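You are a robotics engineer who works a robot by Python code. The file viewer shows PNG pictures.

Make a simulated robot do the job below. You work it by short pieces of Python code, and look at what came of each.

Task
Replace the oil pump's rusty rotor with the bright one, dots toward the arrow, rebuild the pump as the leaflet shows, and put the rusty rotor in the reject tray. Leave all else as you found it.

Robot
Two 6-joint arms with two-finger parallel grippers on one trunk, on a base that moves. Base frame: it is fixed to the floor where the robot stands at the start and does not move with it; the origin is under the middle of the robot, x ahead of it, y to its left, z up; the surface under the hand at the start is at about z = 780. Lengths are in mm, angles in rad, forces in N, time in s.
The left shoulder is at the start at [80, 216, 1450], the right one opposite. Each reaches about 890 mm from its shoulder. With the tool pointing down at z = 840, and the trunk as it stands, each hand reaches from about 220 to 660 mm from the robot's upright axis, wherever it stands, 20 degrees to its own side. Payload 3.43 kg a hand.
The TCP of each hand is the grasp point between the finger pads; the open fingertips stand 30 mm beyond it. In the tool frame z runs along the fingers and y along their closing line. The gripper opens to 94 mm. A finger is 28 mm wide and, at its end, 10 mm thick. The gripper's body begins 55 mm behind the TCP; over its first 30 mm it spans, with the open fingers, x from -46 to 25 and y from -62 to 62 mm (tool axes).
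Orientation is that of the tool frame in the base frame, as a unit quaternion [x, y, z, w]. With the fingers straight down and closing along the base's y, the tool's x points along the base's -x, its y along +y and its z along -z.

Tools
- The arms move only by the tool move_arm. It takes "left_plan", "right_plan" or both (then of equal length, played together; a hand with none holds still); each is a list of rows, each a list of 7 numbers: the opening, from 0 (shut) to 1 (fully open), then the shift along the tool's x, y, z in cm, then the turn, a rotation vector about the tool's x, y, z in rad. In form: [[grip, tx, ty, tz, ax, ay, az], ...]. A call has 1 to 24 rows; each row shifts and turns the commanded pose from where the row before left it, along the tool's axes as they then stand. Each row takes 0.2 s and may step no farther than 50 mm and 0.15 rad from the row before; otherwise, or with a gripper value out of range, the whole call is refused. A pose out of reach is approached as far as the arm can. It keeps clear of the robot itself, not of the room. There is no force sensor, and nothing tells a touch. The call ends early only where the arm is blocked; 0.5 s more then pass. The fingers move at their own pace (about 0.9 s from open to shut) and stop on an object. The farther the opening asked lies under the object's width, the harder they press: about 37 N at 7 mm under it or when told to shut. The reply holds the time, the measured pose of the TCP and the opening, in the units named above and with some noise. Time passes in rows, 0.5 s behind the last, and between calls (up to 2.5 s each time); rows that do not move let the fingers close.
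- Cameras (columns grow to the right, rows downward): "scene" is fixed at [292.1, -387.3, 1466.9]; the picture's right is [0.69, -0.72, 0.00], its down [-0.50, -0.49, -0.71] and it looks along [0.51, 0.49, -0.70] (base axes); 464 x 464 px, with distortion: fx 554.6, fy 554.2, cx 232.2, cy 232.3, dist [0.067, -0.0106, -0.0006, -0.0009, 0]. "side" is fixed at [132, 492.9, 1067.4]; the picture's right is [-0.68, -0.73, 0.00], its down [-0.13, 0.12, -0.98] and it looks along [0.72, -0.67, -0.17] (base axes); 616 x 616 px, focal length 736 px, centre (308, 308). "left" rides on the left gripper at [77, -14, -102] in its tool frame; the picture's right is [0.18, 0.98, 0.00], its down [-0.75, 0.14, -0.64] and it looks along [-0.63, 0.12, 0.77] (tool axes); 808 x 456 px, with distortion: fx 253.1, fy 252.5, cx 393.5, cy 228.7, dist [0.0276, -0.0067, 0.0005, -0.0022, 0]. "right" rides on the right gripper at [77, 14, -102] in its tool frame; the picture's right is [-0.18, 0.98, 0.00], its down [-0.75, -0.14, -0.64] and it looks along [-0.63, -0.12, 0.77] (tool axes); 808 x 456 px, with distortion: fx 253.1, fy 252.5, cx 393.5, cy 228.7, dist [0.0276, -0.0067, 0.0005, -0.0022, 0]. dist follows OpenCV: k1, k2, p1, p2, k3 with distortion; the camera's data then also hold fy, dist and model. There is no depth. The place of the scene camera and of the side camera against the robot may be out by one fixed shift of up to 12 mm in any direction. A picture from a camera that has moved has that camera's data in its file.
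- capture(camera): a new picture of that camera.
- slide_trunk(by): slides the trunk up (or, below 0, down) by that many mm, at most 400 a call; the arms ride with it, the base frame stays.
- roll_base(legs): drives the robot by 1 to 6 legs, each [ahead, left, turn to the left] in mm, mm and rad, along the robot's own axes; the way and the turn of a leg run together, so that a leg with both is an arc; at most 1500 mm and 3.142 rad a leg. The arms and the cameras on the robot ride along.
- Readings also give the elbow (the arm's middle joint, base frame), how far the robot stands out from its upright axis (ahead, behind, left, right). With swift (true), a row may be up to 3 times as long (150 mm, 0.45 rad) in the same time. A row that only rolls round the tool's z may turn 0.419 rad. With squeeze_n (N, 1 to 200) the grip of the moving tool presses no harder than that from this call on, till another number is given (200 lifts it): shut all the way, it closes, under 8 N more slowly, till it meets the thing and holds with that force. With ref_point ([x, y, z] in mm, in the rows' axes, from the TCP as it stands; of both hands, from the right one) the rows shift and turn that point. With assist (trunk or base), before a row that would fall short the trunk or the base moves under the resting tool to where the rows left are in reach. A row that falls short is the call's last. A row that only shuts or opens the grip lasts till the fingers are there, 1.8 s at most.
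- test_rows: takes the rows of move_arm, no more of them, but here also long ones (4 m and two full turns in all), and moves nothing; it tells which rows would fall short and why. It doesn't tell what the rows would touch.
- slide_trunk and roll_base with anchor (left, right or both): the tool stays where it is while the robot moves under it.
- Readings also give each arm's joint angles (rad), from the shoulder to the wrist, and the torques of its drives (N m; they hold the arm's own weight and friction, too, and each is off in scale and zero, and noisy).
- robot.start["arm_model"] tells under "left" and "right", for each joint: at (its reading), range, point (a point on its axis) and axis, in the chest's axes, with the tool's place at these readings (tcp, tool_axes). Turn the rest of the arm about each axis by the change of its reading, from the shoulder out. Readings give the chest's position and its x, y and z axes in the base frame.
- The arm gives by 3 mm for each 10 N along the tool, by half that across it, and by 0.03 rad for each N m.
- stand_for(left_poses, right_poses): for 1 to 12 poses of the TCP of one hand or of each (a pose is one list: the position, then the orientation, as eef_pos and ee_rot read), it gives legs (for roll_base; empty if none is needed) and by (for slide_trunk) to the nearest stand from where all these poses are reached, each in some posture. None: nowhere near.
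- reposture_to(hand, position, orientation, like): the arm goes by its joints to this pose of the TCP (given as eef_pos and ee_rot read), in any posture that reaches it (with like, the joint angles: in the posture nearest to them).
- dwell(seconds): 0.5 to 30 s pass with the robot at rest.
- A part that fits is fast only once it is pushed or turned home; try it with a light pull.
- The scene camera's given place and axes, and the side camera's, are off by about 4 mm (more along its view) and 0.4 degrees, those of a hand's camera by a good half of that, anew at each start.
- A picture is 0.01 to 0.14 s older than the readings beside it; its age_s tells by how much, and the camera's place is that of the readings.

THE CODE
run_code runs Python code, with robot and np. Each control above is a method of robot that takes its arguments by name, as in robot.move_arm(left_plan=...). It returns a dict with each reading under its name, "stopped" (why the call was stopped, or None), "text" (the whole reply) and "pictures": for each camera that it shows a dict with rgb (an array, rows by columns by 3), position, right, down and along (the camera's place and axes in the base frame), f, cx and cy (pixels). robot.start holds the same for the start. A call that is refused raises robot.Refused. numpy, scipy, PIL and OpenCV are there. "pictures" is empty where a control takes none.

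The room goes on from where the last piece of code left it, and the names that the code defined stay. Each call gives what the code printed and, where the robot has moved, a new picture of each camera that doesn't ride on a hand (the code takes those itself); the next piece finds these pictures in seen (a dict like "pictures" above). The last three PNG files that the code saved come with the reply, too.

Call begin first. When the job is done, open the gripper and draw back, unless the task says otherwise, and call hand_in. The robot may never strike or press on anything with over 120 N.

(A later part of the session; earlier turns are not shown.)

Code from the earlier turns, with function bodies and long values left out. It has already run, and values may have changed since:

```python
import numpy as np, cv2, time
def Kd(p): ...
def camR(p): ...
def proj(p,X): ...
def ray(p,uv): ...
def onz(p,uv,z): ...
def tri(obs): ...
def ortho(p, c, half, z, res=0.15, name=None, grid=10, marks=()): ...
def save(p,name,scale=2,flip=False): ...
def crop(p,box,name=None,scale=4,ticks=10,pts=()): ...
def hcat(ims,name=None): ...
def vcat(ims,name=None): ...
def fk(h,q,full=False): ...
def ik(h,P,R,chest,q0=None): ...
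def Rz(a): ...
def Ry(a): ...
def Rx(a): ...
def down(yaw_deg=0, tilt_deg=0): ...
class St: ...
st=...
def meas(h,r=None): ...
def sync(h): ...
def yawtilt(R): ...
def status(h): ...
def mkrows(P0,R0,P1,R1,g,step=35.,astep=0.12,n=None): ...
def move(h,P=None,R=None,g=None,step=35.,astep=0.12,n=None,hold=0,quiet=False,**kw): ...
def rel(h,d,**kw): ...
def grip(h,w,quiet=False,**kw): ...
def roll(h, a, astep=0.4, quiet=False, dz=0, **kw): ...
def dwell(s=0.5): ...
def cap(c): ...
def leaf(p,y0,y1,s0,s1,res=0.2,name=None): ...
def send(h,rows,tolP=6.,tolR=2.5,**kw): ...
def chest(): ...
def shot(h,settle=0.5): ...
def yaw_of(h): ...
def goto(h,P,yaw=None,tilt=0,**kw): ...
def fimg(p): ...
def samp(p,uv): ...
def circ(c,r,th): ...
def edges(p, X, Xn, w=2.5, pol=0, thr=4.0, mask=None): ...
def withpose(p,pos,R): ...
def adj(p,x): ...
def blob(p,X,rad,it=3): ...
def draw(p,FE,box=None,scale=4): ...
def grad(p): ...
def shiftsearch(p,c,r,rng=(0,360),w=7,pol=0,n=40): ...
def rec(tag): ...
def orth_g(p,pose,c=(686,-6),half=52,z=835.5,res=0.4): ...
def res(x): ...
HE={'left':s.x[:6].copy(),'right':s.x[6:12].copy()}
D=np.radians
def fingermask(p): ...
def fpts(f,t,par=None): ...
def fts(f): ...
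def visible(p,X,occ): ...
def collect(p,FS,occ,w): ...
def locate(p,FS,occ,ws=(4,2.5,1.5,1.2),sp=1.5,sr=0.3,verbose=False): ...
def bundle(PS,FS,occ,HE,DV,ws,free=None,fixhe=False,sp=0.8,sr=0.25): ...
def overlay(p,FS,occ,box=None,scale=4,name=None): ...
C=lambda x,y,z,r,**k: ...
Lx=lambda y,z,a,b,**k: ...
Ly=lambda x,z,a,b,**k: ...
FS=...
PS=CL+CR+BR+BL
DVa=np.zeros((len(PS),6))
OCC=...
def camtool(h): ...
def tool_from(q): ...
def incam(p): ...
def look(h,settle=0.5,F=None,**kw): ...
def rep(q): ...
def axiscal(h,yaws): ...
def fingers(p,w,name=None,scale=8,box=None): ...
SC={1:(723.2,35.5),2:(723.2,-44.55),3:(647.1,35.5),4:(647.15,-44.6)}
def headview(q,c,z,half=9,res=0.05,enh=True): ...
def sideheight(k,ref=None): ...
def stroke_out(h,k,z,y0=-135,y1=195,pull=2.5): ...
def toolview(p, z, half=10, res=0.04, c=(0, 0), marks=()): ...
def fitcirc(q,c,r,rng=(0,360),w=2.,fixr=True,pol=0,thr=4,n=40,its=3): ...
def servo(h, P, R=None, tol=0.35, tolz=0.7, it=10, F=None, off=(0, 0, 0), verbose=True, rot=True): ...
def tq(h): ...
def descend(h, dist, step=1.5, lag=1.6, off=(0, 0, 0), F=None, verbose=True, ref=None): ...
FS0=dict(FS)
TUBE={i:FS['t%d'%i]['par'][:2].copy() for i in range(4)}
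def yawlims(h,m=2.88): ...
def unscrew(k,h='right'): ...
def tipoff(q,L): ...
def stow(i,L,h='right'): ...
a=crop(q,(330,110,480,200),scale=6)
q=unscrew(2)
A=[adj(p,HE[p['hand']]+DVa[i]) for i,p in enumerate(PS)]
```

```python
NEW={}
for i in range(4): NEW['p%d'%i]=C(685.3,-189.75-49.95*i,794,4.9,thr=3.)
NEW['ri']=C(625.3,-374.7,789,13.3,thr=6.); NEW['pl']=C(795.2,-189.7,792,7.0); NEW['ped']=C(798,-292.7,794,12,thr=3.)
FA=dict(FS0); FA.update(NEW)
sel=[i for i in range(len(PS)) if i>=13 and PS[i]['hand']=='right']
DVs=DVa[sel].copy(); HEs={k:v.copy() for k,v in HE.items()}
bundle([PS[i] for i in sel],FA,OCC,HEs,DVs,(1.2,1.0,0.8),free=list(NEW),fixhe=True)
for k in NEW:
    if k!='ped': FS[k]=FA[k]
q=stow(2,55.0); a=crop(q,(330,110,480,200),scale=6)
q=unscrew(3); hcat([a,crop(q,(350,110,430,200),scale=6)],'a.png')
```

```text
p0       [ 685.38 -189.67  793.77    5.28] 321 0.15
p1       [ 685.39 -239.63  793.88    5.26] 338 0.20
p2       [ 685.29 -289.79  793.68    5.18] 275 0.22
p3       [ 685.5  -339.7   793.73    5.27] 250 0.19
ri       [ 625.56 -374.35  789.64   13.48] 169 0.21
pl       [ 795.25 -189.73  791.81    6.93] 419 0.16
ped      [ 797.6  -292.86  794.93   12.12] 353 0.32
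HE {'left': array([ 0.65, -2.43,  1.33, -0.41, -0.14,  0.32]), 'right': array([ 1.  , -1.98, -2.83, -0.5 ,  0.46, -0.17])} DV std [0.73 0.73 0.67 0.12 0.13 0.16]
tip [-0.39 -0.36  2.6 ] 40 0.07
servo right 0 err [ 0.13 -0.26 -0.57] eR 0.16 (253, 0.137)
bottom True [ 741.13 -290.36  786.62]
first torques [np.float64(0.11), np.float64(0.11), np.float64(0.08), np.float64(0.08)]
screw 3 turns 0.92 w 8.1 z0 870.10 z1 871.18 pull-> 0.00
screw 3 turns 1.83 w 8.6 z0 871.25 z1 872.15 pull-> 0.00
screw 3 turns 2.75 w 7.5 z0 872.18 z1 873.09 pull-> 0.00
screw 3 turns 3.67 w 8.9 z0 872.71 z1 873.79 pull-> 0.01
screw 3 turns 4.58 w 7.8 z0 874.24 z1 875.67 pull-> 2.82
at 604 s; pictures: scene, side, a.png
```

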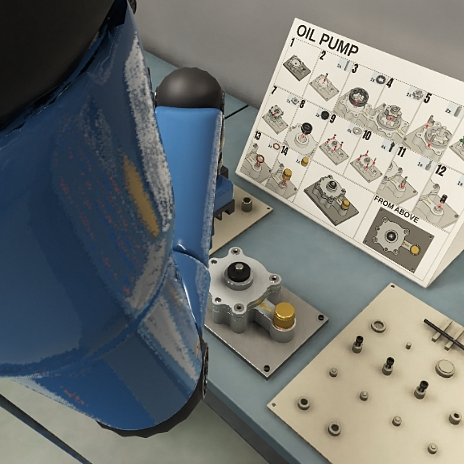

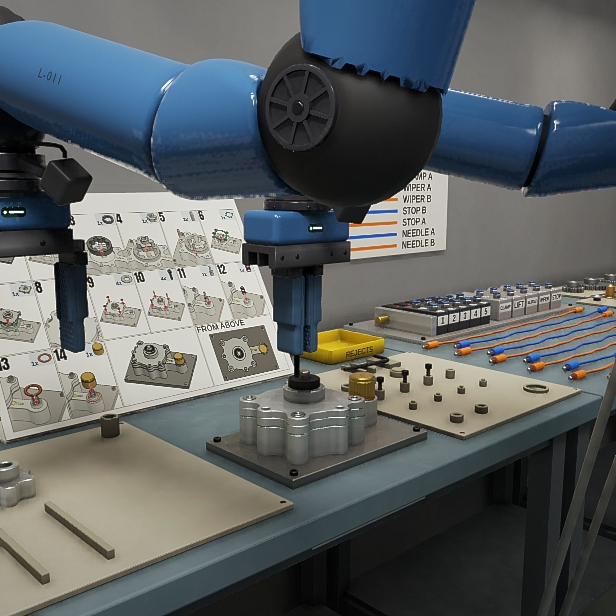

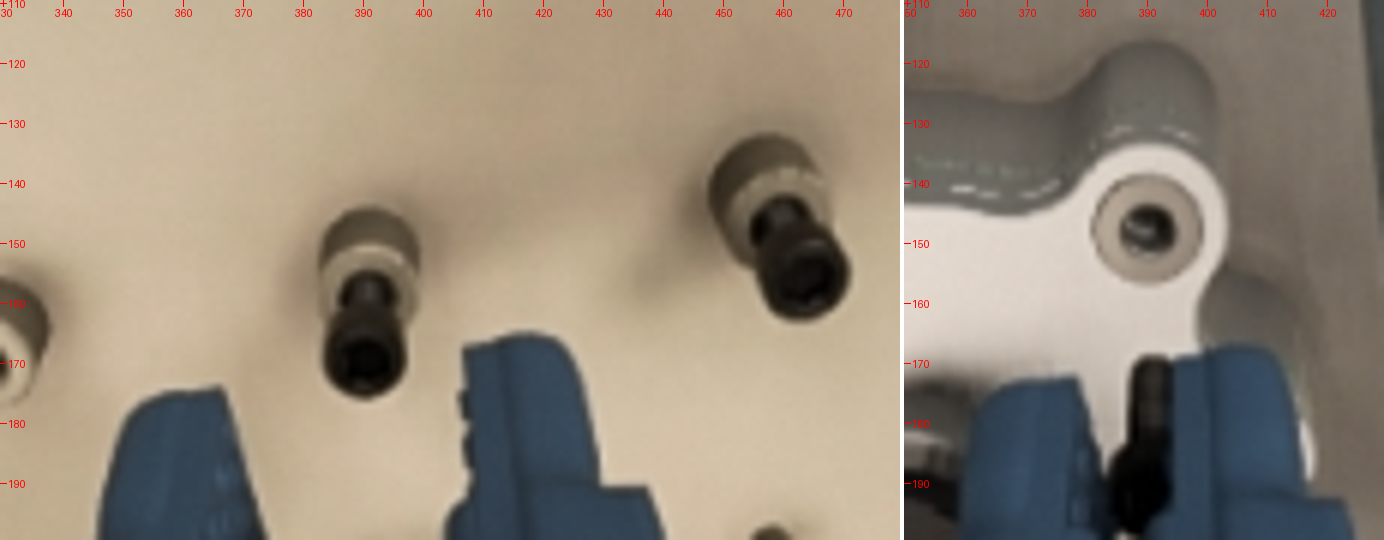

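```python
q=stow(3,54.7)
goto('right',(720,-200,915),0,quiet=True); grip('right',40,quiet=True)
W=[]
for P,yaw in [((690,-45,905),0),((690,30,905),0),((755,-5,905),0)]:
    goto('right',P,yaw,quiet=True); W.append(look('right'))
hcat([ortho(W[j],SC[k],13,838,0.06,grid=2,marks=[(*SC[k],7.5),(*SC[k],3.6)]) for j,k in ((0,4),(1,3),(2,1),(2,2))],'a.png')
crop(cap('side'),(230,360,380,440),'b.png',scale=10)
```

```text
tip [-0.37 -0.39  2.6 ] 40 0.08
servo right 4 err [ 0.43 -0.01 -0.18] eR 0.12 (220, 0.211)
bottom True [ 741.26 -340.12  786.88]
at 633 s; pictures: scene, side, a.png, b.png
```

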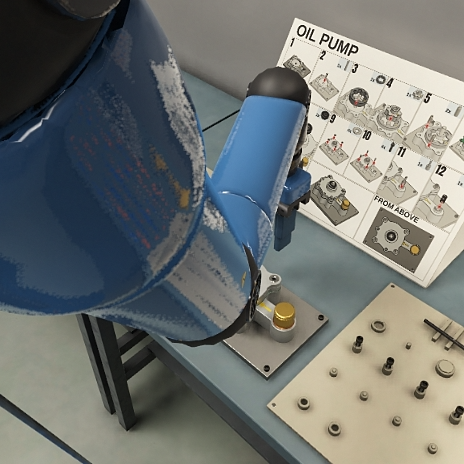

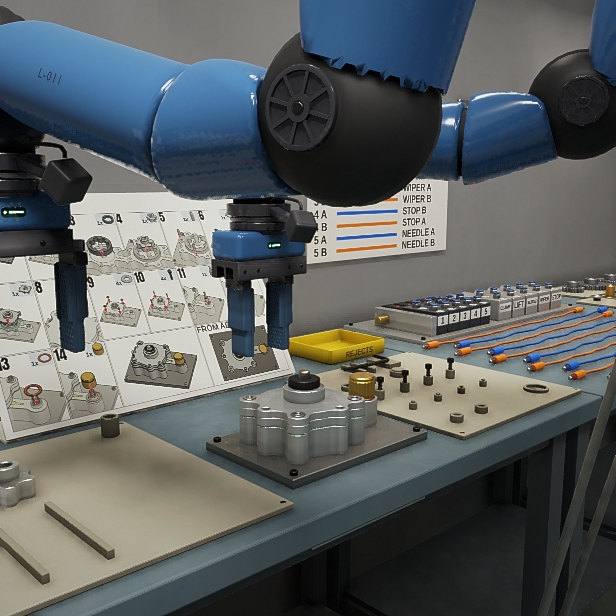

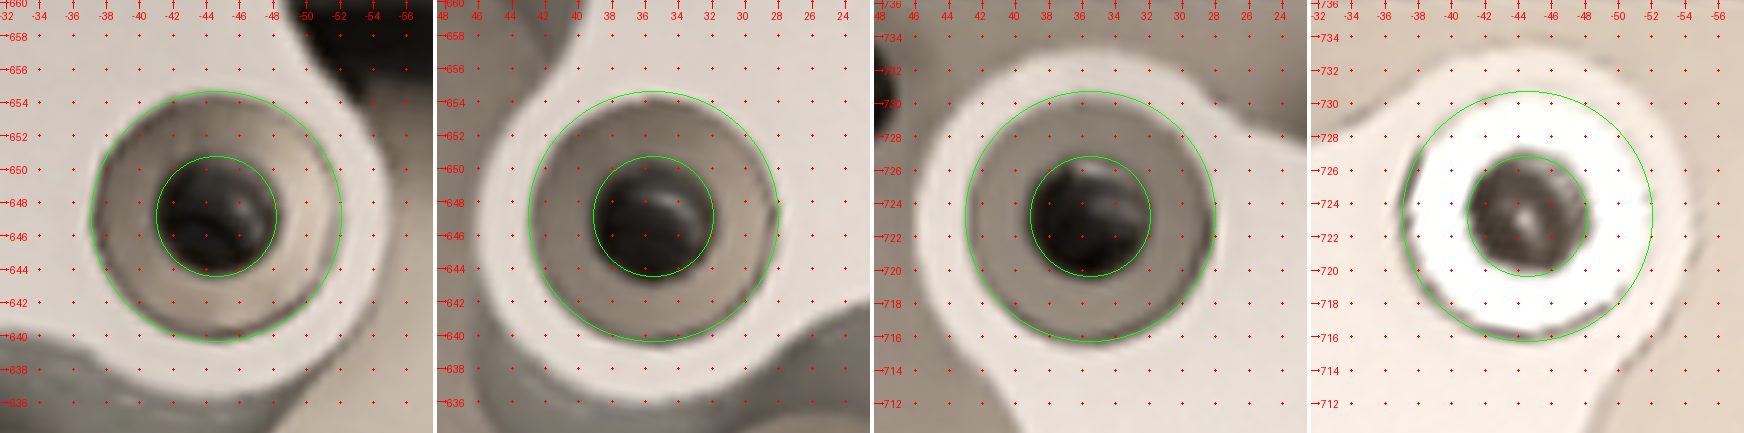

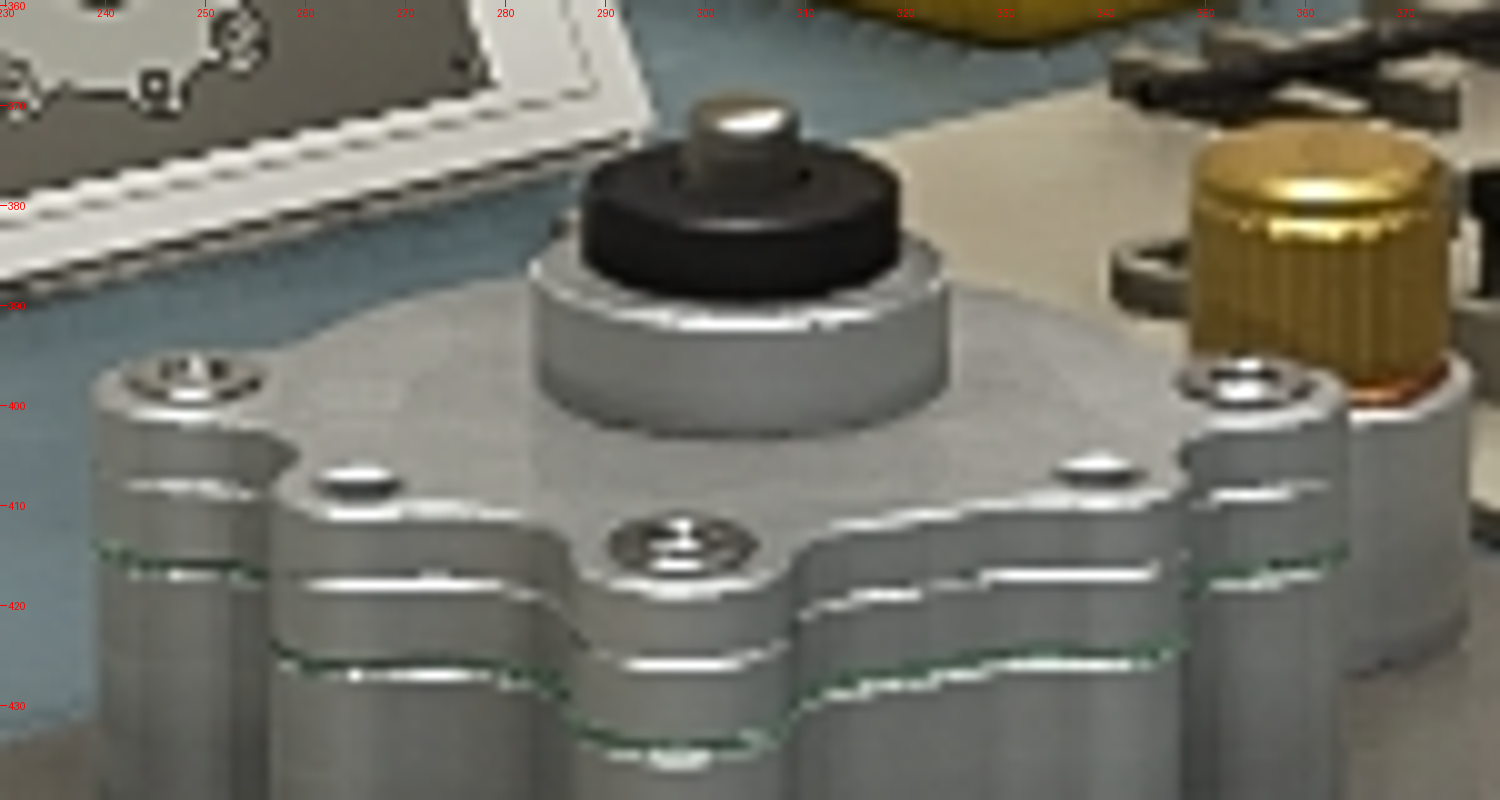

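```python
for k in SC: FS.pop('w%d'%k,None)
def touchdown(h,P,R,zc,off=(0,0,0),tol=0.4,maxd=5,lag=0.7,step=0.7):
    servo(h,(P[0],P[1],zc+1.6),R,tol=tol,tolz=0.5,off=off)
    q=look(h); zp=q['T'][0][2]; zs=[zp]; z0=st.cmd[h][0][2]
    for i in range(int(maxd/step)):
        rel(h,(0,0,-step),quiet=True); q=look(h); z=q['T'][0][2]; zs.append(z)
        if z-st.cmd[h][0][2]>lag and len(zs)>2 and abs(zs[-1]-zs[-2])<0.08: break
    print('touch',np.array(zs),'aim %.2f'%st.cmd[h][0][2],'xy err',(q['T'][0]+q['T'][1]@np.array(off,float))[:2]-np.array(P[:2]))
    return q
goto('right',(*SC[4],905),0,quiet=True); grip('right',22,quiet=True)
servo('right',(*SC[4],875),down(0),tol=0.6)
q=touchdown('right',SC[4],down(0),867.1)
a=crop(q,(350,140,430,220),scale=7)
grip('right',0,squeeze_n=12); q=look('right'); print(rep(q),q['w'])
b=crop(q,(350,140,430,220),scale=7)
rel('right',(0,0,4),quiet=True); q=look('right'); print(rep(q),q['w'],tq('right'))
rel('right',(0,0,8),quiet=True); q=look('right'); print(rep(q),q['w'],tq('right'))
hcat([a,b,crop(q,(350,140,430,220),scale=7)],'a.png'); crop(cap('side'),(310,360,390,420),'b.png',scale=10)
```

```text
servo right 2 err [0.65 0.1  0.31] eR 0.22 (507, 0.171)
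servo right 3 err [-0.28 -0.01 -0.14] eR 0.20 (475, 0.184)
touch [868.56 868.07 867.43 867.49] aim 866.60 xy err [0.19 0.11]
right t=647 P=[647.7 -45.4 867.6] ytr=[0.   0.11 0.  ] dP=[ 0.55 -0.8   1.  ] dR=[ 0.   -0.11  0.  ] w=14.5 q=[-0.56  0.07  0.    1.55 -0.   -1.62  0.55]
vis [647.09 -45.12 866.74] ytr [0.11 0.1  0.12]  vis-cmd [-0.06 -0.52  0.14] fit (466, 0.172) dx [-0.63  0.83 -0.41  0.56 -0.23 -0.06] 14.4
vis [646.84 -44.74 871.25] ytr [0.1  0.07 0.11]  vis-cmd [-0.31 -0.14  0.65] fit (487, 0.183) dx [-0.96  0.99  0.73  0.38  0.04 -0.2 ] 14.4 [ 0.13 10.49 -0.13  9.37 -0.01  0.02  0.17]
vis [647.18 -44.63 878.5 ] ytr [0.1  0.11 0.11]  vis-cmd [ 0.03 -0.03 -0.1 ] fit (519, 0.175) dx [-0.49  0.31  0.28  0.22 -0.02  0.06] 14.4 [ 0.21 10.65 -0.25  9.36  0.01  0.01  0.15]
at 650 s; pictures: scene, side, a.png, b.png
```

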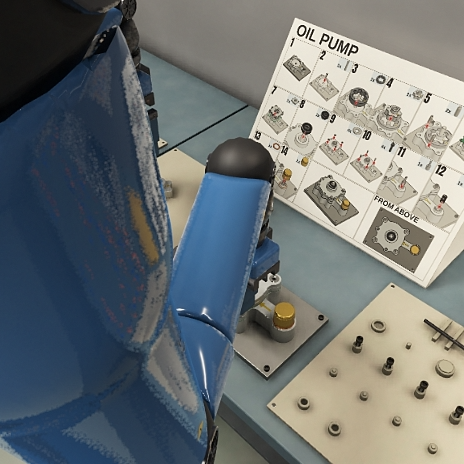

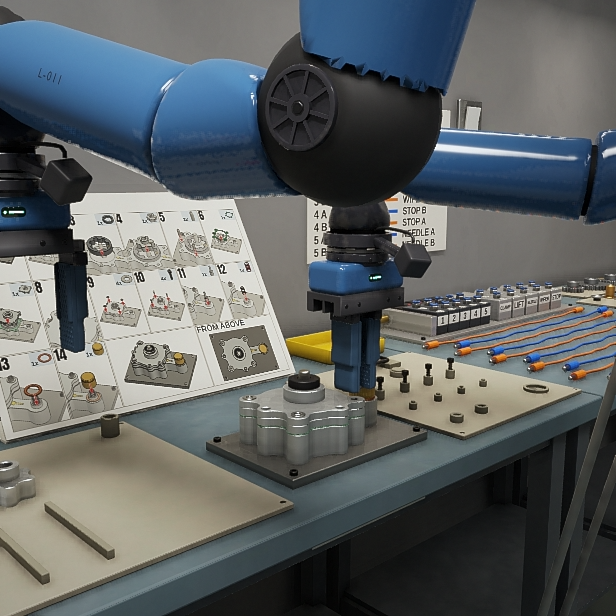

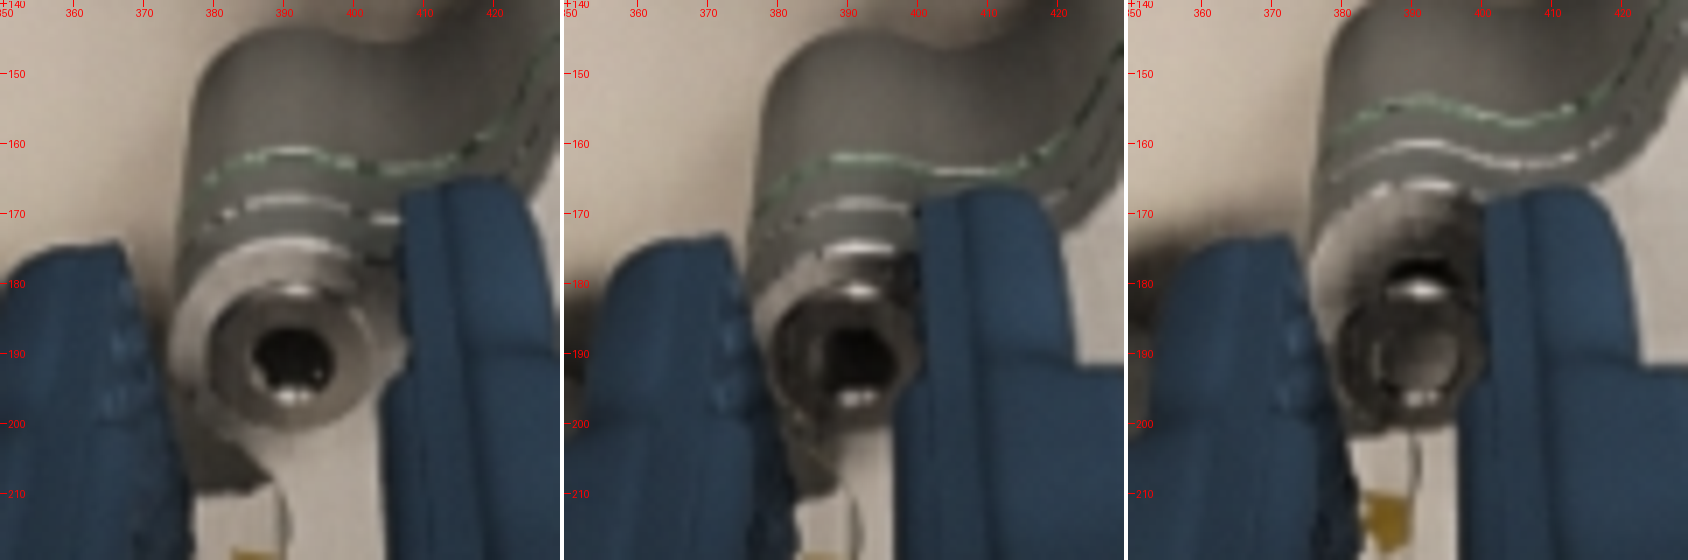

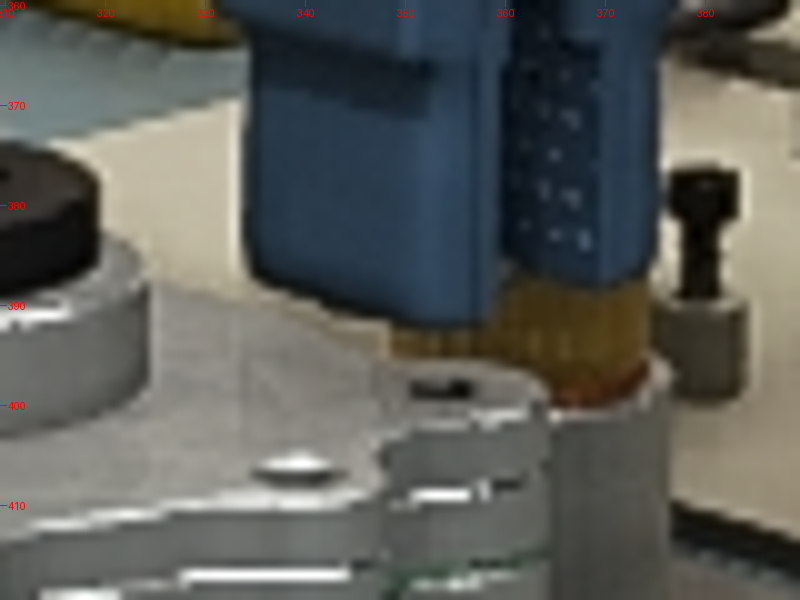

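```python
PEG={i:FS['p%d'%i]['par'][:2].copy() for i in range(4)}
goto('right',(*SC[4],900),quiet=True,step=15); goto('right',(650,-150,900),quiet=True,step=20); goto('right',(*PEG[0],860),quiet=True,step=20)
q=look('right'); print(rep(q),q['w'])
for r in (7.2,3.6): print(fitcirc(incam(q),(0,-0.3,29.2),r,fixr=False))
toolview(q,29.2,marks=[(0,-0.3,7.2),(0,-0.3,3.6)]).save('a.png')
```

```text
vis [ 685.4  -189.19  860.03] ytr [0.11 0.24 0.03]  vis-cmd [0.03 0.48 0.03] fit (444, 0.202) dx [ 0.31 -0.82  0.09 -0.47 -0.14 -0.1 ] 14.4
(array([ 0.37, -0.27,  7.25]), 32, 0.1262837346662644)
(array([ 0.41, -0.28,  3.46]), 40, 0.06585783224250571)
at 654 s; pictures: scene, side, a.png
```

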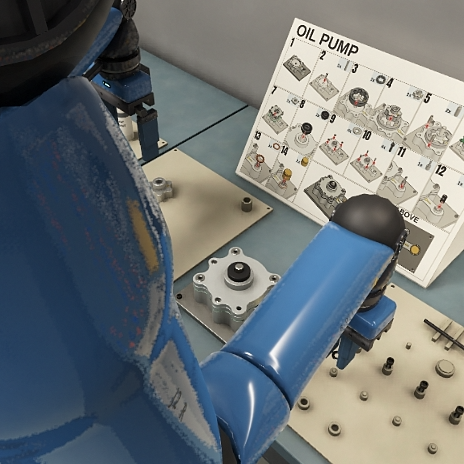

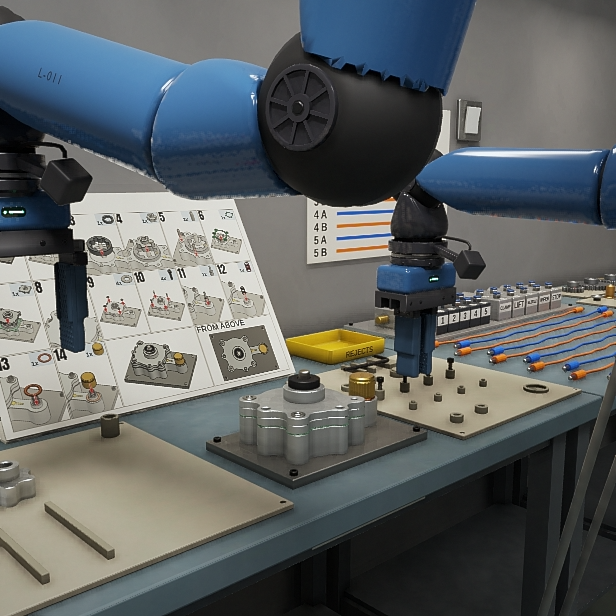

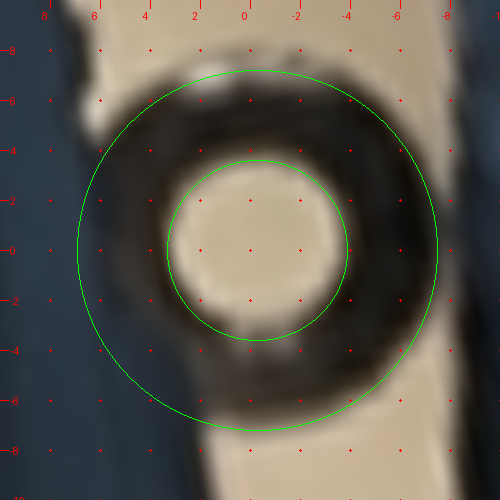

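```python
def washeroff(q):
    x,n,m=fitcirc(incam(q),(0,-0.3,30.0),3.45,fixr=True); y,n2,m2=fitcirc(incam(q),(0,-0.3,30.0),7.25,fixr=True)
    print('washer in hand',x,n,round(m,2),y,n2,round(m2,2),'w',q['w'])
    assert x is not None and m<0.3 and np.hypot(x[0],x[1])<2 and 13.5<q['w']<15.5
    return np.array([x[0],x[1],0])
def peg_put(i,h='right'):
    q=look(h); off=washeroff(q)
    servo(h,(*PEG[i],834),down(0),off=off,tol=0.5,verbose=False); FS.pop('p%d'%i,None)
    servo(h,(*PEG[i],829.5),down(0),off=off,tol=0.4,tolz=0.8)
    zs=[]
    for j in range(9):
        rel(h,(0,0,-0.8),quiet=True); q=look(h); z=q['T'][0][2]; zs.append(z)
        if z<824.3 or (z-st.cmd[h][0][2]>0.9 and len(zs)>1 and abs(zs[-1]-zs[-2])<0.1): break
    print('down',np.array(zs),'aim %.2f'%st.cmd[h][0][2],(q['T'][0]+q['T'][1]@off)[:2]-PEG[i])
    a=crop(q,(350,140,430,220),scale=6)
    if z>825.8: a.save('a.png'); raise RuntimeError('washer high')
    grip(h,22,quiet=True); rel(h,(0,0,25),quiet=True); q=look(h)
    return hcat([a,ortho(q,PEG[i],12,795.3,0.05,grid=2,marks=[(*PEG[i],7.2)])])
peg_put(0).save('a.png'); crop(cap('side'),(380,380,460,430),'b.png',scale=10)
```

```text
washer in hand [-0.08 -0.38  3.45] 40 0.1 [-0.11 -0.4   7.25] 32 0.18 w 14.4
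servo right 5 err [-0.11 -0.17 -0.04] eR 0.24 (370, 0.181)
down [828.95 827.68 826.9  825.83 825.88 824.6  824.57 822.89] aim 823.10 [0.86 0.33]
at 674 s; pictures: scene, side, a.png, b.png
```

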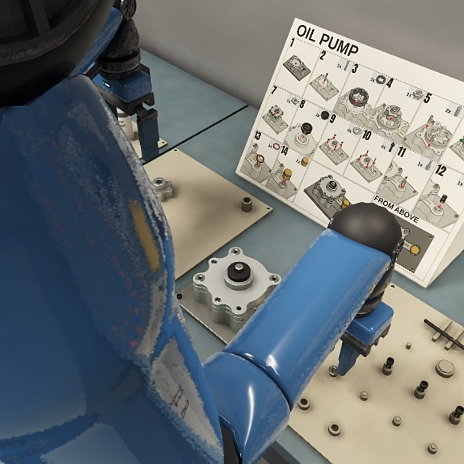

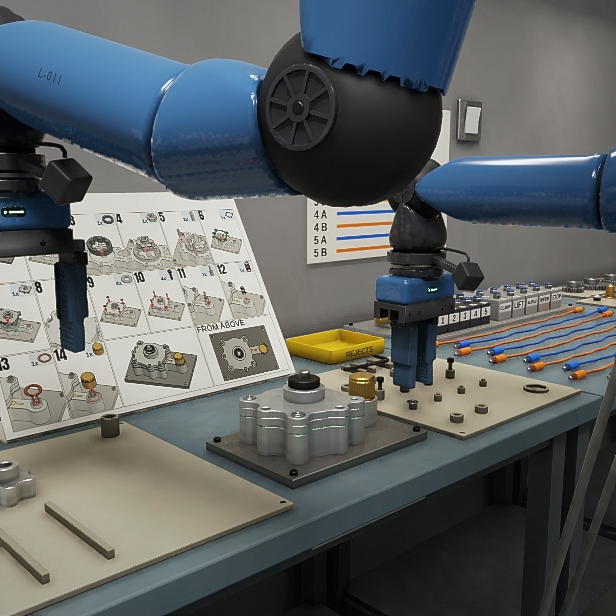

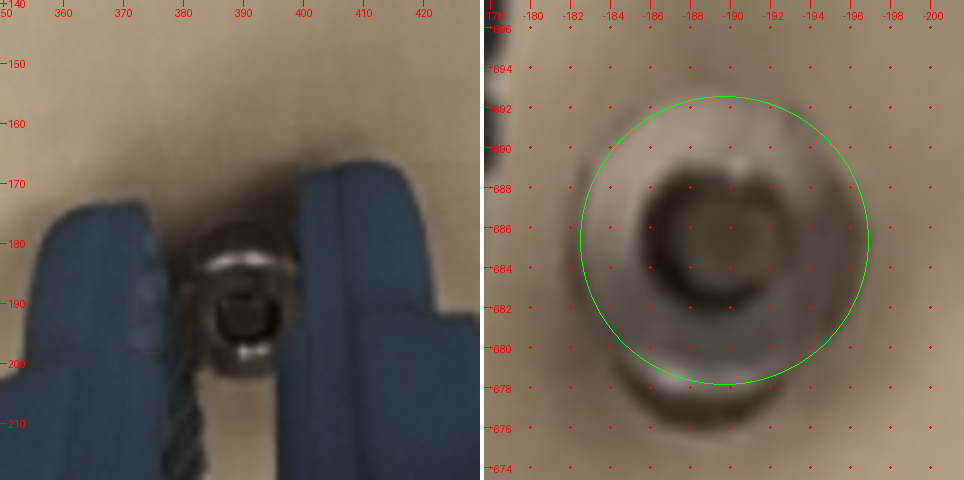

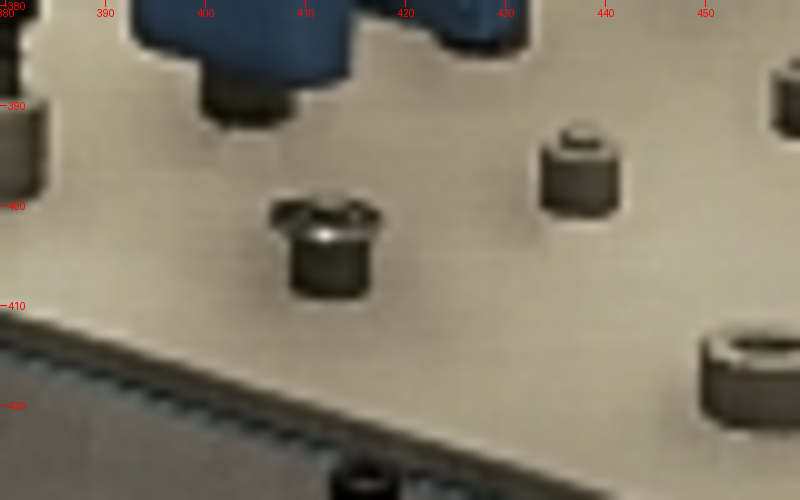

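```python
locate.__defaults__=((4,2.5,1.5,1.2),1.5,0.06,False)
def washer_take(k,h='right'):
    P=st.cmd[h][0]; goto(h,(P[0],P[1],max(P[2],880)),0,quiet=True); goto(h,(P[0],-150,910),0,quiet=True); goto(h,(*SC[k],910),0,quiet=True)
    servo(h,(*SC[k],875),down(0),tol=0.6,verbose=False)
    q=touchdown(h,SC[k],down(0),867.1)
    grip(h,0,squeeze_n=12,quiet=True); q=look(h); print('closed',q['w'],q['T'][0])
    assert 13.5<q['w']<15.5
    rel(h,(0,0,4),quiet=True); rel(h,(0,0,10),quiet=True,step=10); goto(h,(*SC[k],910),quiet=True,step=15)
V=[]
for k,i in ((3,1),(1,2),(2,3)):
    washer_take(k)
    goto('right',(SC[k][0],-150,910),quiet=True,step=20); goto('right',(*PEG[i],860),quiet=True,step=20)
    V.append(peg_put(i))
vcat(V,'a.png')
```

```text
servo right 8 err [ 0.31 -0.08  0.11] eR 0.17 (390, 0.198)
touch [868.74 868.76 867.7  867.22 866.77 866.72] aim 865.20 xy err [ 0.48 -0.28]
closed 14.1 [647.76  35.42 866.7 ]
washer in hand [ 0.55 -0.37  3.45] 40 0.16 [ 0.45 -0.39  7.25] 33 0.15 w 14.2
servo right 1 err [-0.38 -0.08  0.06] eR 0.13 (265, 0.199)
down [829.03 828.45 827.72 826.49 826.14 825.   824.55 823.22] aim 823.10 [-0.03 -0.62]
servo right 2 err [-0.09 -0.    0.41] eR 0.19 (374, 0.256)
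touch [869.18 868.62 867.35 867.24 866.77 866.76] aim 865.20 xy err [-0.13 -0.51]
closed 14.3 [722.44  35.22 866.73]
washer in hand [-0.84 -0.4   3.45] 38 0.11 [-0.91 -0.36  7.25] 30 0.18 w 14.3
servo right 0 err [ 0.01 -0.2   0.54] eR 0.20 (195, 0.15)
down [828.7  828.64 827.48 827.13 825.82 824.87 824.19] aim 823.90 [ 0.07 -0.19]
servo right 3 err [ 0.13 -0.27  0.15] eR 0.19 (434, 0.202)
touch [868.8  868.8  867.54 867.05 866.57 866.54] aim 865.20 xy err [0.13 0.16]
closed 14.5 [723.55 -44.6  866.57]
washer in hand [-0.24 -0.38  3.45] 36 0.12 [-0.3  -0.38  7.25] 30 0.17 w 14.5
servo right 0 err [ 0.1  -0.15  0.61] eR 0.20 (128, 0.127)
down [829.42 828.24 827.96 826.57 825.24 824.84 824.4  824.38] aim 823.10 [-0.23  1.28]
at 795 s; pictures: scene, side, a.png
```

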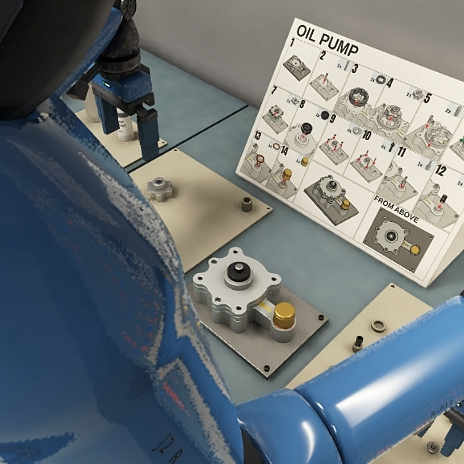

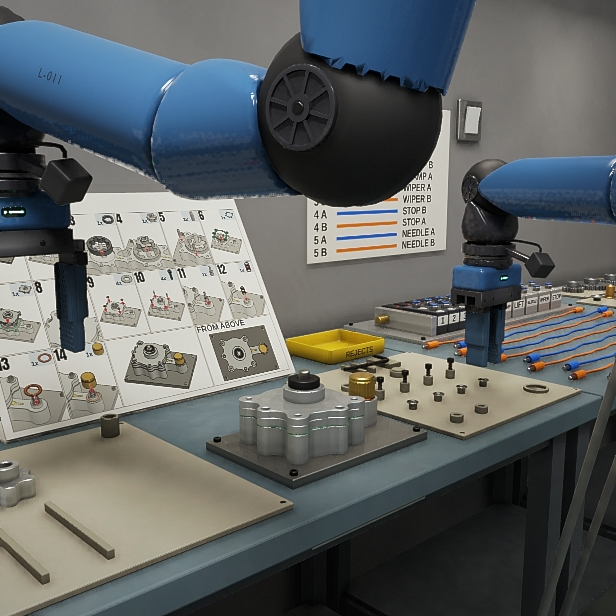

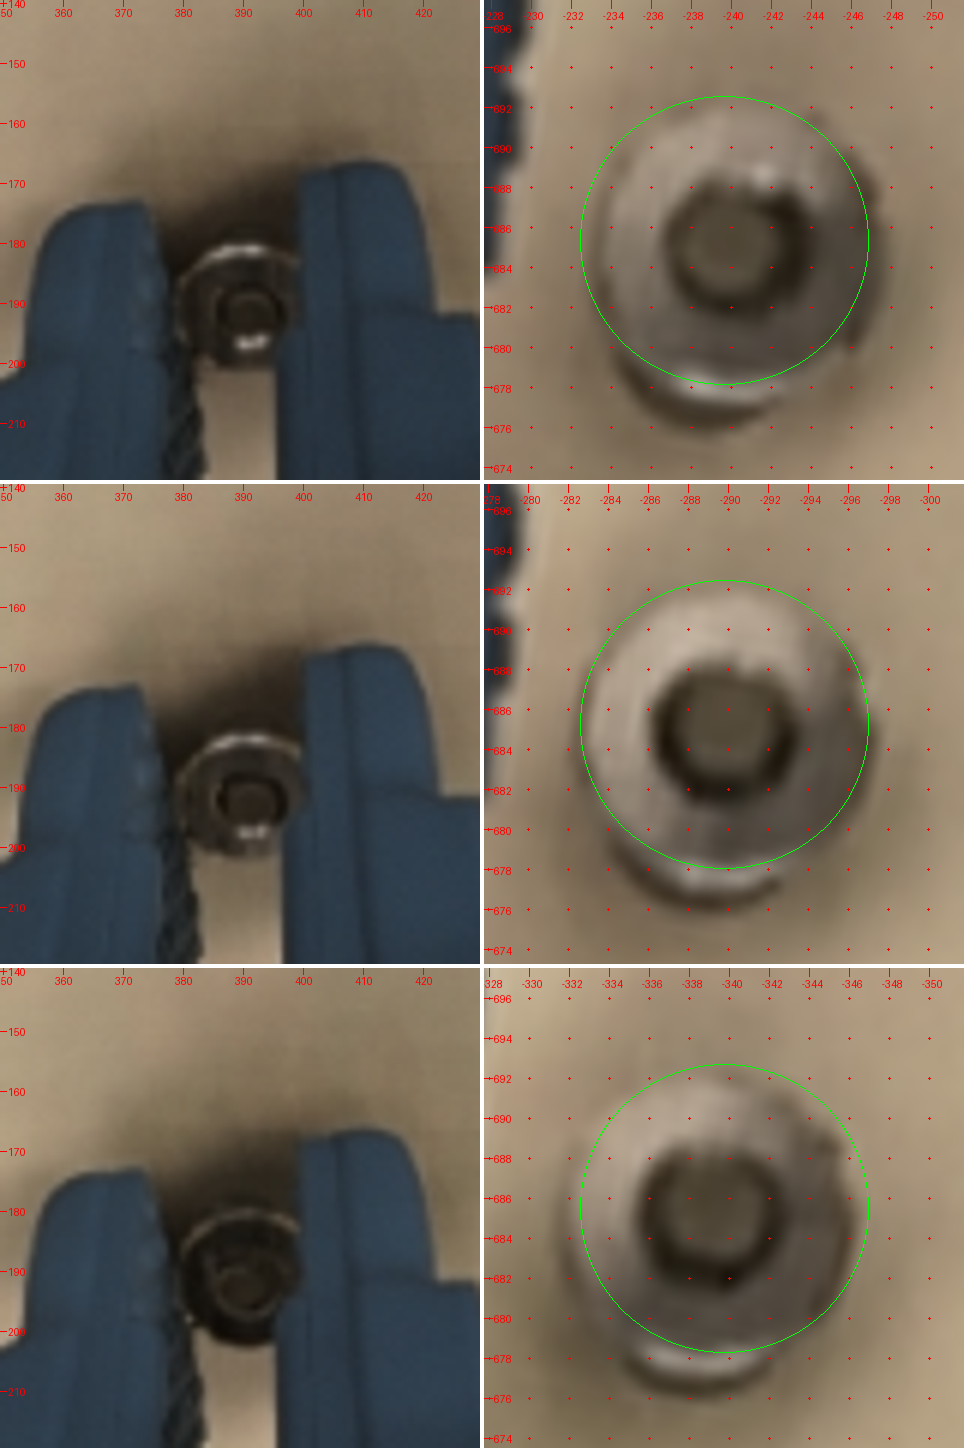

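```python
goto('right',(685,-340,890),0,quiet=True); goto('right',(685,-150,925),0,quiet=True); grip('right',46,quiet=True)
goto('right',(715,-8,915),0,quiet=True); qc=look('right'); print(rep(qc))
for k in SC: print(k,fitcirc(qc,(*SC[k],836),3.3,fixr=False))
print(fitcirc(qc,(685,44.6,836),4.7,fixr=False),fitcirc(qc,(637,-12.5,836),4.7,fixr=False))
ortho(qc,(685,-5),62,836,0.12,'b.png')
SH=np.array([685.25,-7.8])
FS.pop('seal',None); FS.pop('shaft',None)
q=servo('right',(*SH,900),down(0),tol=0.6)
q=servo('right',(*SH,881),down(0),off=(0,-0.3,0))
grip('right',0,squeeze_n=200); q=look('right'); print(rep(q),q['w'],tq('right'))
for i in range(4):
    rel('right',(0,0,1.5),quiet=True); q=look('right'); print(rep(q),q['w'],tq('right'))
crop(cap('side'),(230,340,380,440),'a.png',scale=9)
```

```text
vis [713.1   -5.43 916.28] ytr [0.07 0.24 0.  ]  vis-cmd [-1.9   2.57  1.28] fit (598, 0.177) dx [-0.96  0.4   0.27  0.02  0.09  0.  ]
1 (array([722.98,  35.88,   3.37]), 40, 0.14899044481400103)
2 (array([723.33, -44.55,   3.64]), 36, 0.09945897630990813)
3 (array([646.77,  35.71,   3.63]), 40, 0.14348155923070705)
4 (array([647.2 , -44.85,   3.76]), 40, 0.2294274525229134)
(array([684.85,  44.77,   4.66]), 40, 0.12613617540222521) (array([636.83, -12.53,   4.77]), 40, 0.15012801167892145)
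servo right 5 err [-0.25 -0.47 -0.13] eR 0.36 (478, 0.213)
servo right 3 err [-0.06  0.06  0.36] eR 0.22 (450, 0.21)
right t=812 P=[686.3  -7.3 881.4] ytr=[ 0.11 -0.    0.  ] dP=[1.05 0.2  0.4 ] dR=[0.   0.   0.11] w=32.8 q=[-0.58  0.23  0.    1.41  0.   -1.63  0.58]
vis [685.65  -7.48 880.96] ytr [ 0.24 -0.06  0.08]  vis-cmd [ 0.4   0.02 -0.04] fit (452, 0.197) dx [-0.51 -0.62  0.18  0.01 -0.09 -0.07] 32.8 [ 0.17 14.32 -0.01 10.21  0.    0.02  0.18]
vis [685.94  -7.36 882.24] ytr [ 0.26 -0.01  0.01]  vis-cmd [ 0.69  0.14 -0.26] fit (403, 0.251) dx [-1.17 -0.15 -0.07  0.08  0.01 -0.  ] 32.8 [ 0.14 14.98 -0.16 10.58 -0.02  0.05  0.17]
vis [685.7   -6.79 883.89] ytr [ 0.21  0.   -0.14]  vis-cmd [ 0.45  0.71 -0.11] fit (366, 0.153) dx [-0.94 -0.33 -0.47  0.05  0.09 -0.05] 32.8 [-0.3  14.82 -0.22 10.67  0.26  0.11  0.17]
vis [685.98  -6.84 885.59] ytr [ 0.19 -0.02 -0.09]  vis-cmd [0.73 0.66 0.09] fit (363, 0.196) dx [-0.88 -0.57 -0.33  0.05  0.16 -0.12] 32.8 [ 0.1  14.94 -0.18 10.88  0.1   0.1   0.19]
vis [686.08  -6.98 887.23] ytr [ 0.24 -0.03 -0.06]  vis-cmd [0.83 0.52 0.23] fit (361, 0.164) dx [-0.8  -0.95  0.29  0.06  0.11 -0.06] 32.8 [ 0.14 15.3  -0.21 10.66  0.01  0.15  0.2 ]
at 817 s; pictures: scene, side, b.png, a.png
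```

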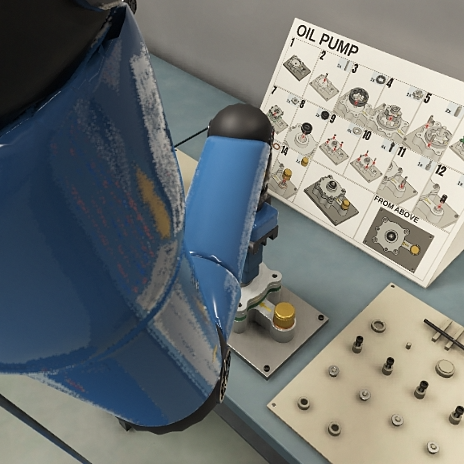

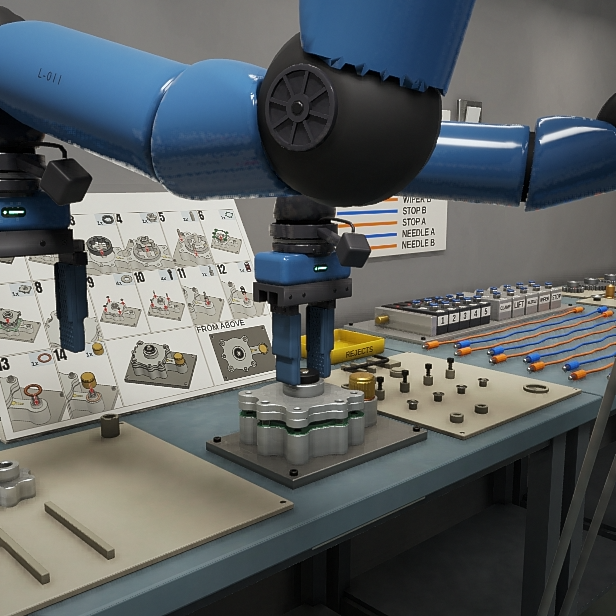

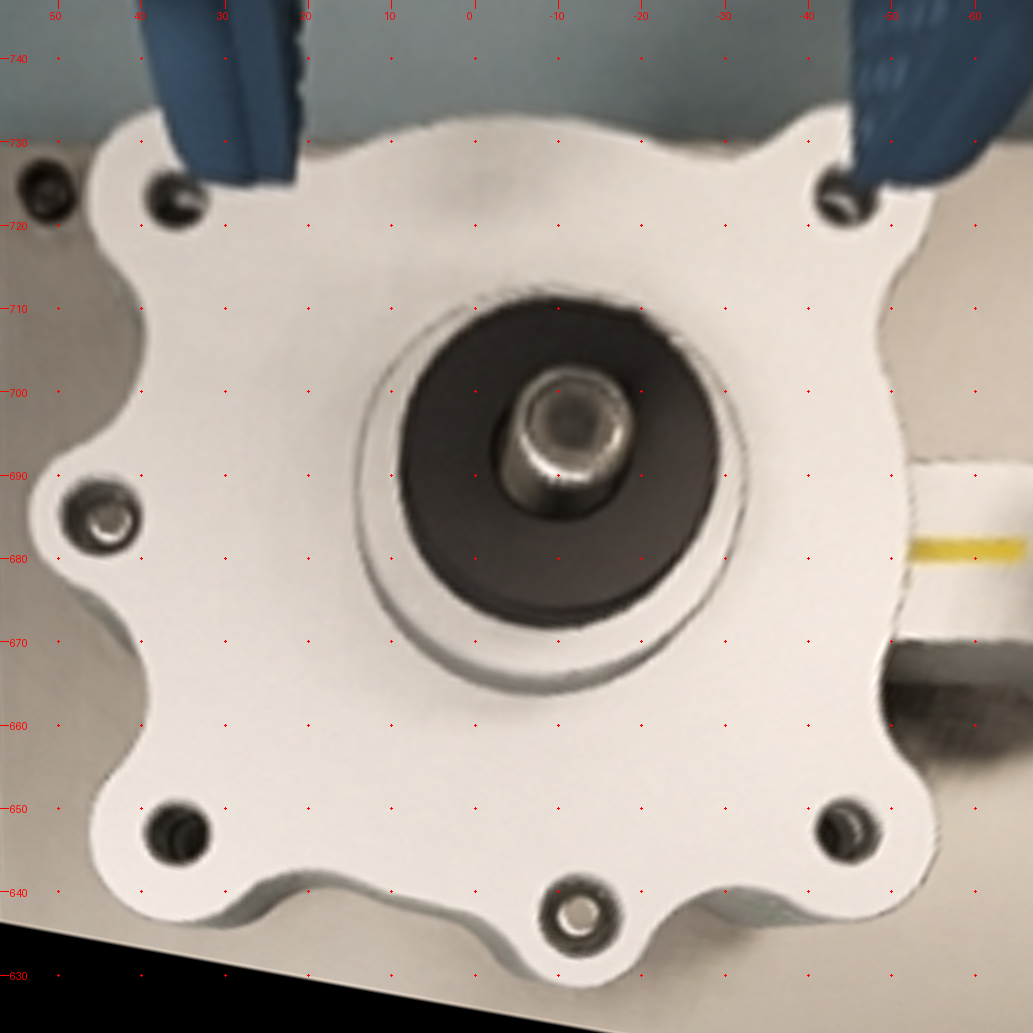

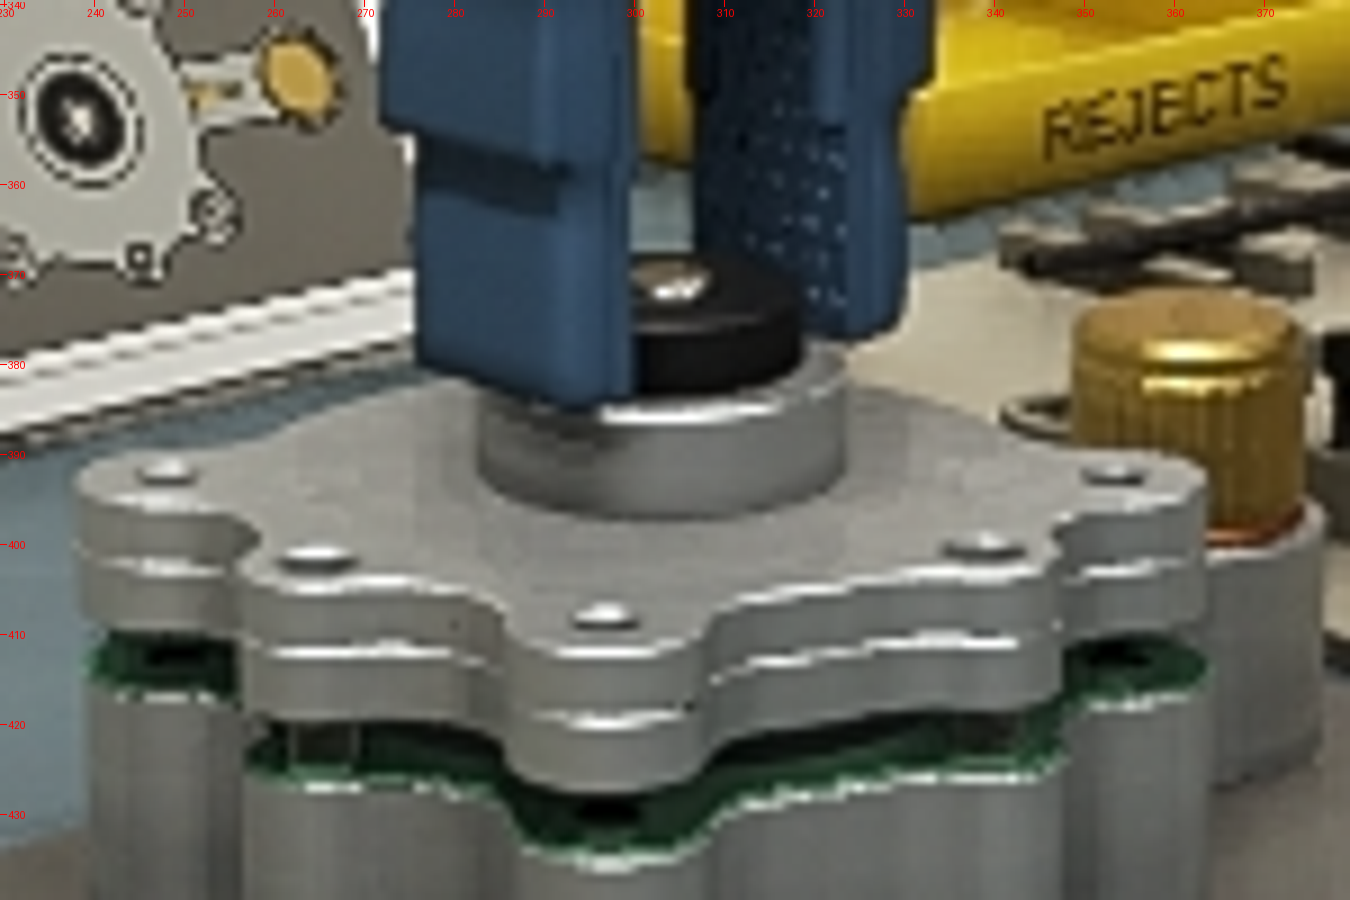

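```python
COVK=['d1','d2','l1','l2','l3','l4','ld1','ld2','rim','boss']
FN={k:v for k,v in FS.items() if k not in COVK}
b,q=descend('right',7.5,1.5,F=FN,lag=1.2)
grip('right',50,quiet=True); rel('right',(0,0,30),quiet=True); q=look('right'); print(rep(q))
goto('right',(700,-150,930),0,quiet=True); goto('right',(700,-330,950),0,quiet=True)
for k in SC: FS['c%d'%k]=C(*SC[k],836,3.6)
COVK+=['c%d'%k for k in SC]
FS['seal']=FS0['seal']; COVK.append('seal')
# left hand: roll axis
goto('left',(690,-10,940),0,quiet=True); grip('left',56,quiet=True); goto('left',(690,-10,925),0,quiet=True)
QL,xl=axiscal('left',(0,60,130,60,0,-60,-120,-180,-120,-60,0))
p=shot('left'); fingers(p,p['w'],'a.png')
```

```text
aim 885.5 pt [685.68  -7.   885.65] lag 0.15 w 32.8 [ 0.21 14.5  10.5   0.03  0.01  0.17]
  aim 884.0 pt [685.84  -7.18 884.42] lag 0.42 w 32.8 [ 0.23 14.33 10.53  0.01  0.    0.18]
  aim 882.5 pt [685.57  -7.6  883.03] lag 0.53 w 32.8 [-0.09 14.38 10.52  0.    0.01  0.17]
  aim 881.0 pt [685.46  -7.25 881.74] lag 0.74 w 32.8 [-0.09 14.49 10.65  0.01  0.01  0.16]
  aim 879.5 pt [685.81  -6.89 880.94] lag 1.44 w 32.8 [-1.07 13.15  9.54  0.36  0.01  0.2 ]
vis [685.02  -6.97 910.41] ytr [ 0.21  0.02 -0.03]  vis-cmd [-0.23  0.53  0.91] fit (502, 0.156) dx [-0.62 -1.67  0.07 -0.03  0.15 -0.04]
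0 vis [691.02  -8.83 925.7 ] ytr [-0.2   0.07  0.16]  vis-cmd [1.02 1.17 0.7 ] fit (514, 0.197) dx [ 0.08 -0.78 -0.09 -0.07 -0.04  0.06] [ -480.   171.     0.  1618.    -3. -1787.]
60 vis [690.65  -8.36 924.97] ytr [59.7   0.03 -0.07]  vis-cmd [ 0.65  1.64 -0.03] fit (315, 0.247) dx [-0.37 -0.38  0.41 -0.03  0.03 -0.04] [ -478.   169.     0.  1616.     0. -1785.]
130 vis [690.57  -8.26 924.58] ytr [129.64   0.09   0.03]  vis-cmd [ 0.57  1.74 -0.42] fit (470, 0.158) dx [ 0.11  0.24 -0.12  0.   -0.11 -0.04] [ -476.   171.     0.  1613.     0. -1785.]
60 vis [690.47  -9.19 925.06] ytr [59.9   0.15  0.17]  vis-cmd [0.47 0.81 0.06] fit (314, 0.265) dx [-0.32  0.65 -0.39 -0.01 -0.05 -0.01] [ -480.   171.     0.  1616.    -2. -1787.]
0 vis [689.88  -8.95 925.14] ytr [-0.2   0.16  0.  ]  vis-cmd [-0.12  1.05  0.14] fit (513, 0.176) dx [ 0.37 -1.24  0.23 -0.05  0.17 -0.06] [ -482.   168.     0.  1620.    -2. -1784.]
-60 vis [690.45  -9.08 924.41] ytr [-60.29   0.15   0.52]  vis-cmd [ 0.45  0.92 -0.59] fit (467, 0.18) dx [-1.7  -1.29  0.1   0.04  0.1   0.  ] [ -482.   168.     0.  1618.    -5. -1780.]
-120 vis [690.77  -8.73 925.07] ytr [-120.16   -0.29   -0.  ]  vis-cmd [0.77 1.27 0.07] fit (362, 0.222) dx [ 0.4  -0.41 -0.55  0.06 -0.02 -0.06] [ -480.   171.     0.  1614.    -5. -1785.]
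-180 vis [690.29  -8.71 924.75] ytr [179.74  -0.14  -0.13]  vis-cmd [ 0.29  1.29 -0.25] fit (590, 0.202) dx [ 0.79  0.13 -0.11  0.09 -0.03 -0.29] [ -480.   168.     0.  1618.    -3. -1784.]
-120 vis [691.    -8.87 925.4 ] ytr [-120.19   -0.08   -0.13]  vis-cmd [1.   1.13 0.4 ] fit (366, 0.19) dx [-0.2   0.04  0.63  0.06 -0.01 -0.01] [ -480.   171.     0.  1614.    -3. -1787.]
-60 vis [690.78  -8.5  924.74] ytr [-60.    -0.21   0.02]  vis-cmd [ 0.78  1.5  -0.26] fit (467, 0.194) dx [ 0.2   0.26 -1.1   0.02  0.12 -0.01] [ -478.   173.     0.  1613.    -2. -1789.]
0 vis [689.91  -8.22 924.8 ] ytr [-0.26  0.24  0.15]  vis-cmd [-0.09  1.78 -0.2 ] fit (516, 0.162) dx [ 0.73  0.46 -0.17 -0.01  0.13 -0.04] [ -480.   168.     0.  1620.    -3. -1785.]
axis [690.53  -8.71  -0.02  -0.04] res [-0.52  0.16 -0.17 -0.35 -0.06 -0.5   0.01  0.48  0.62  0.28  0.1   0.41 -0.19  0.02  0.26 -0.05 -0.42  0.16 -0.23 -0.17  0.59 -0.44]
z axes [[ 1.26  1.29 -1.43 -1.25  2.73  9.13  2.58  2.38 -1.35 -1.47  4.27]
 [ 2.79 -0.13  0.95  3.77 -0.    2.17  4.45  2.25  2.34  3.28  2.63]]
at 849 s; pictures: scene, side, a.png
```

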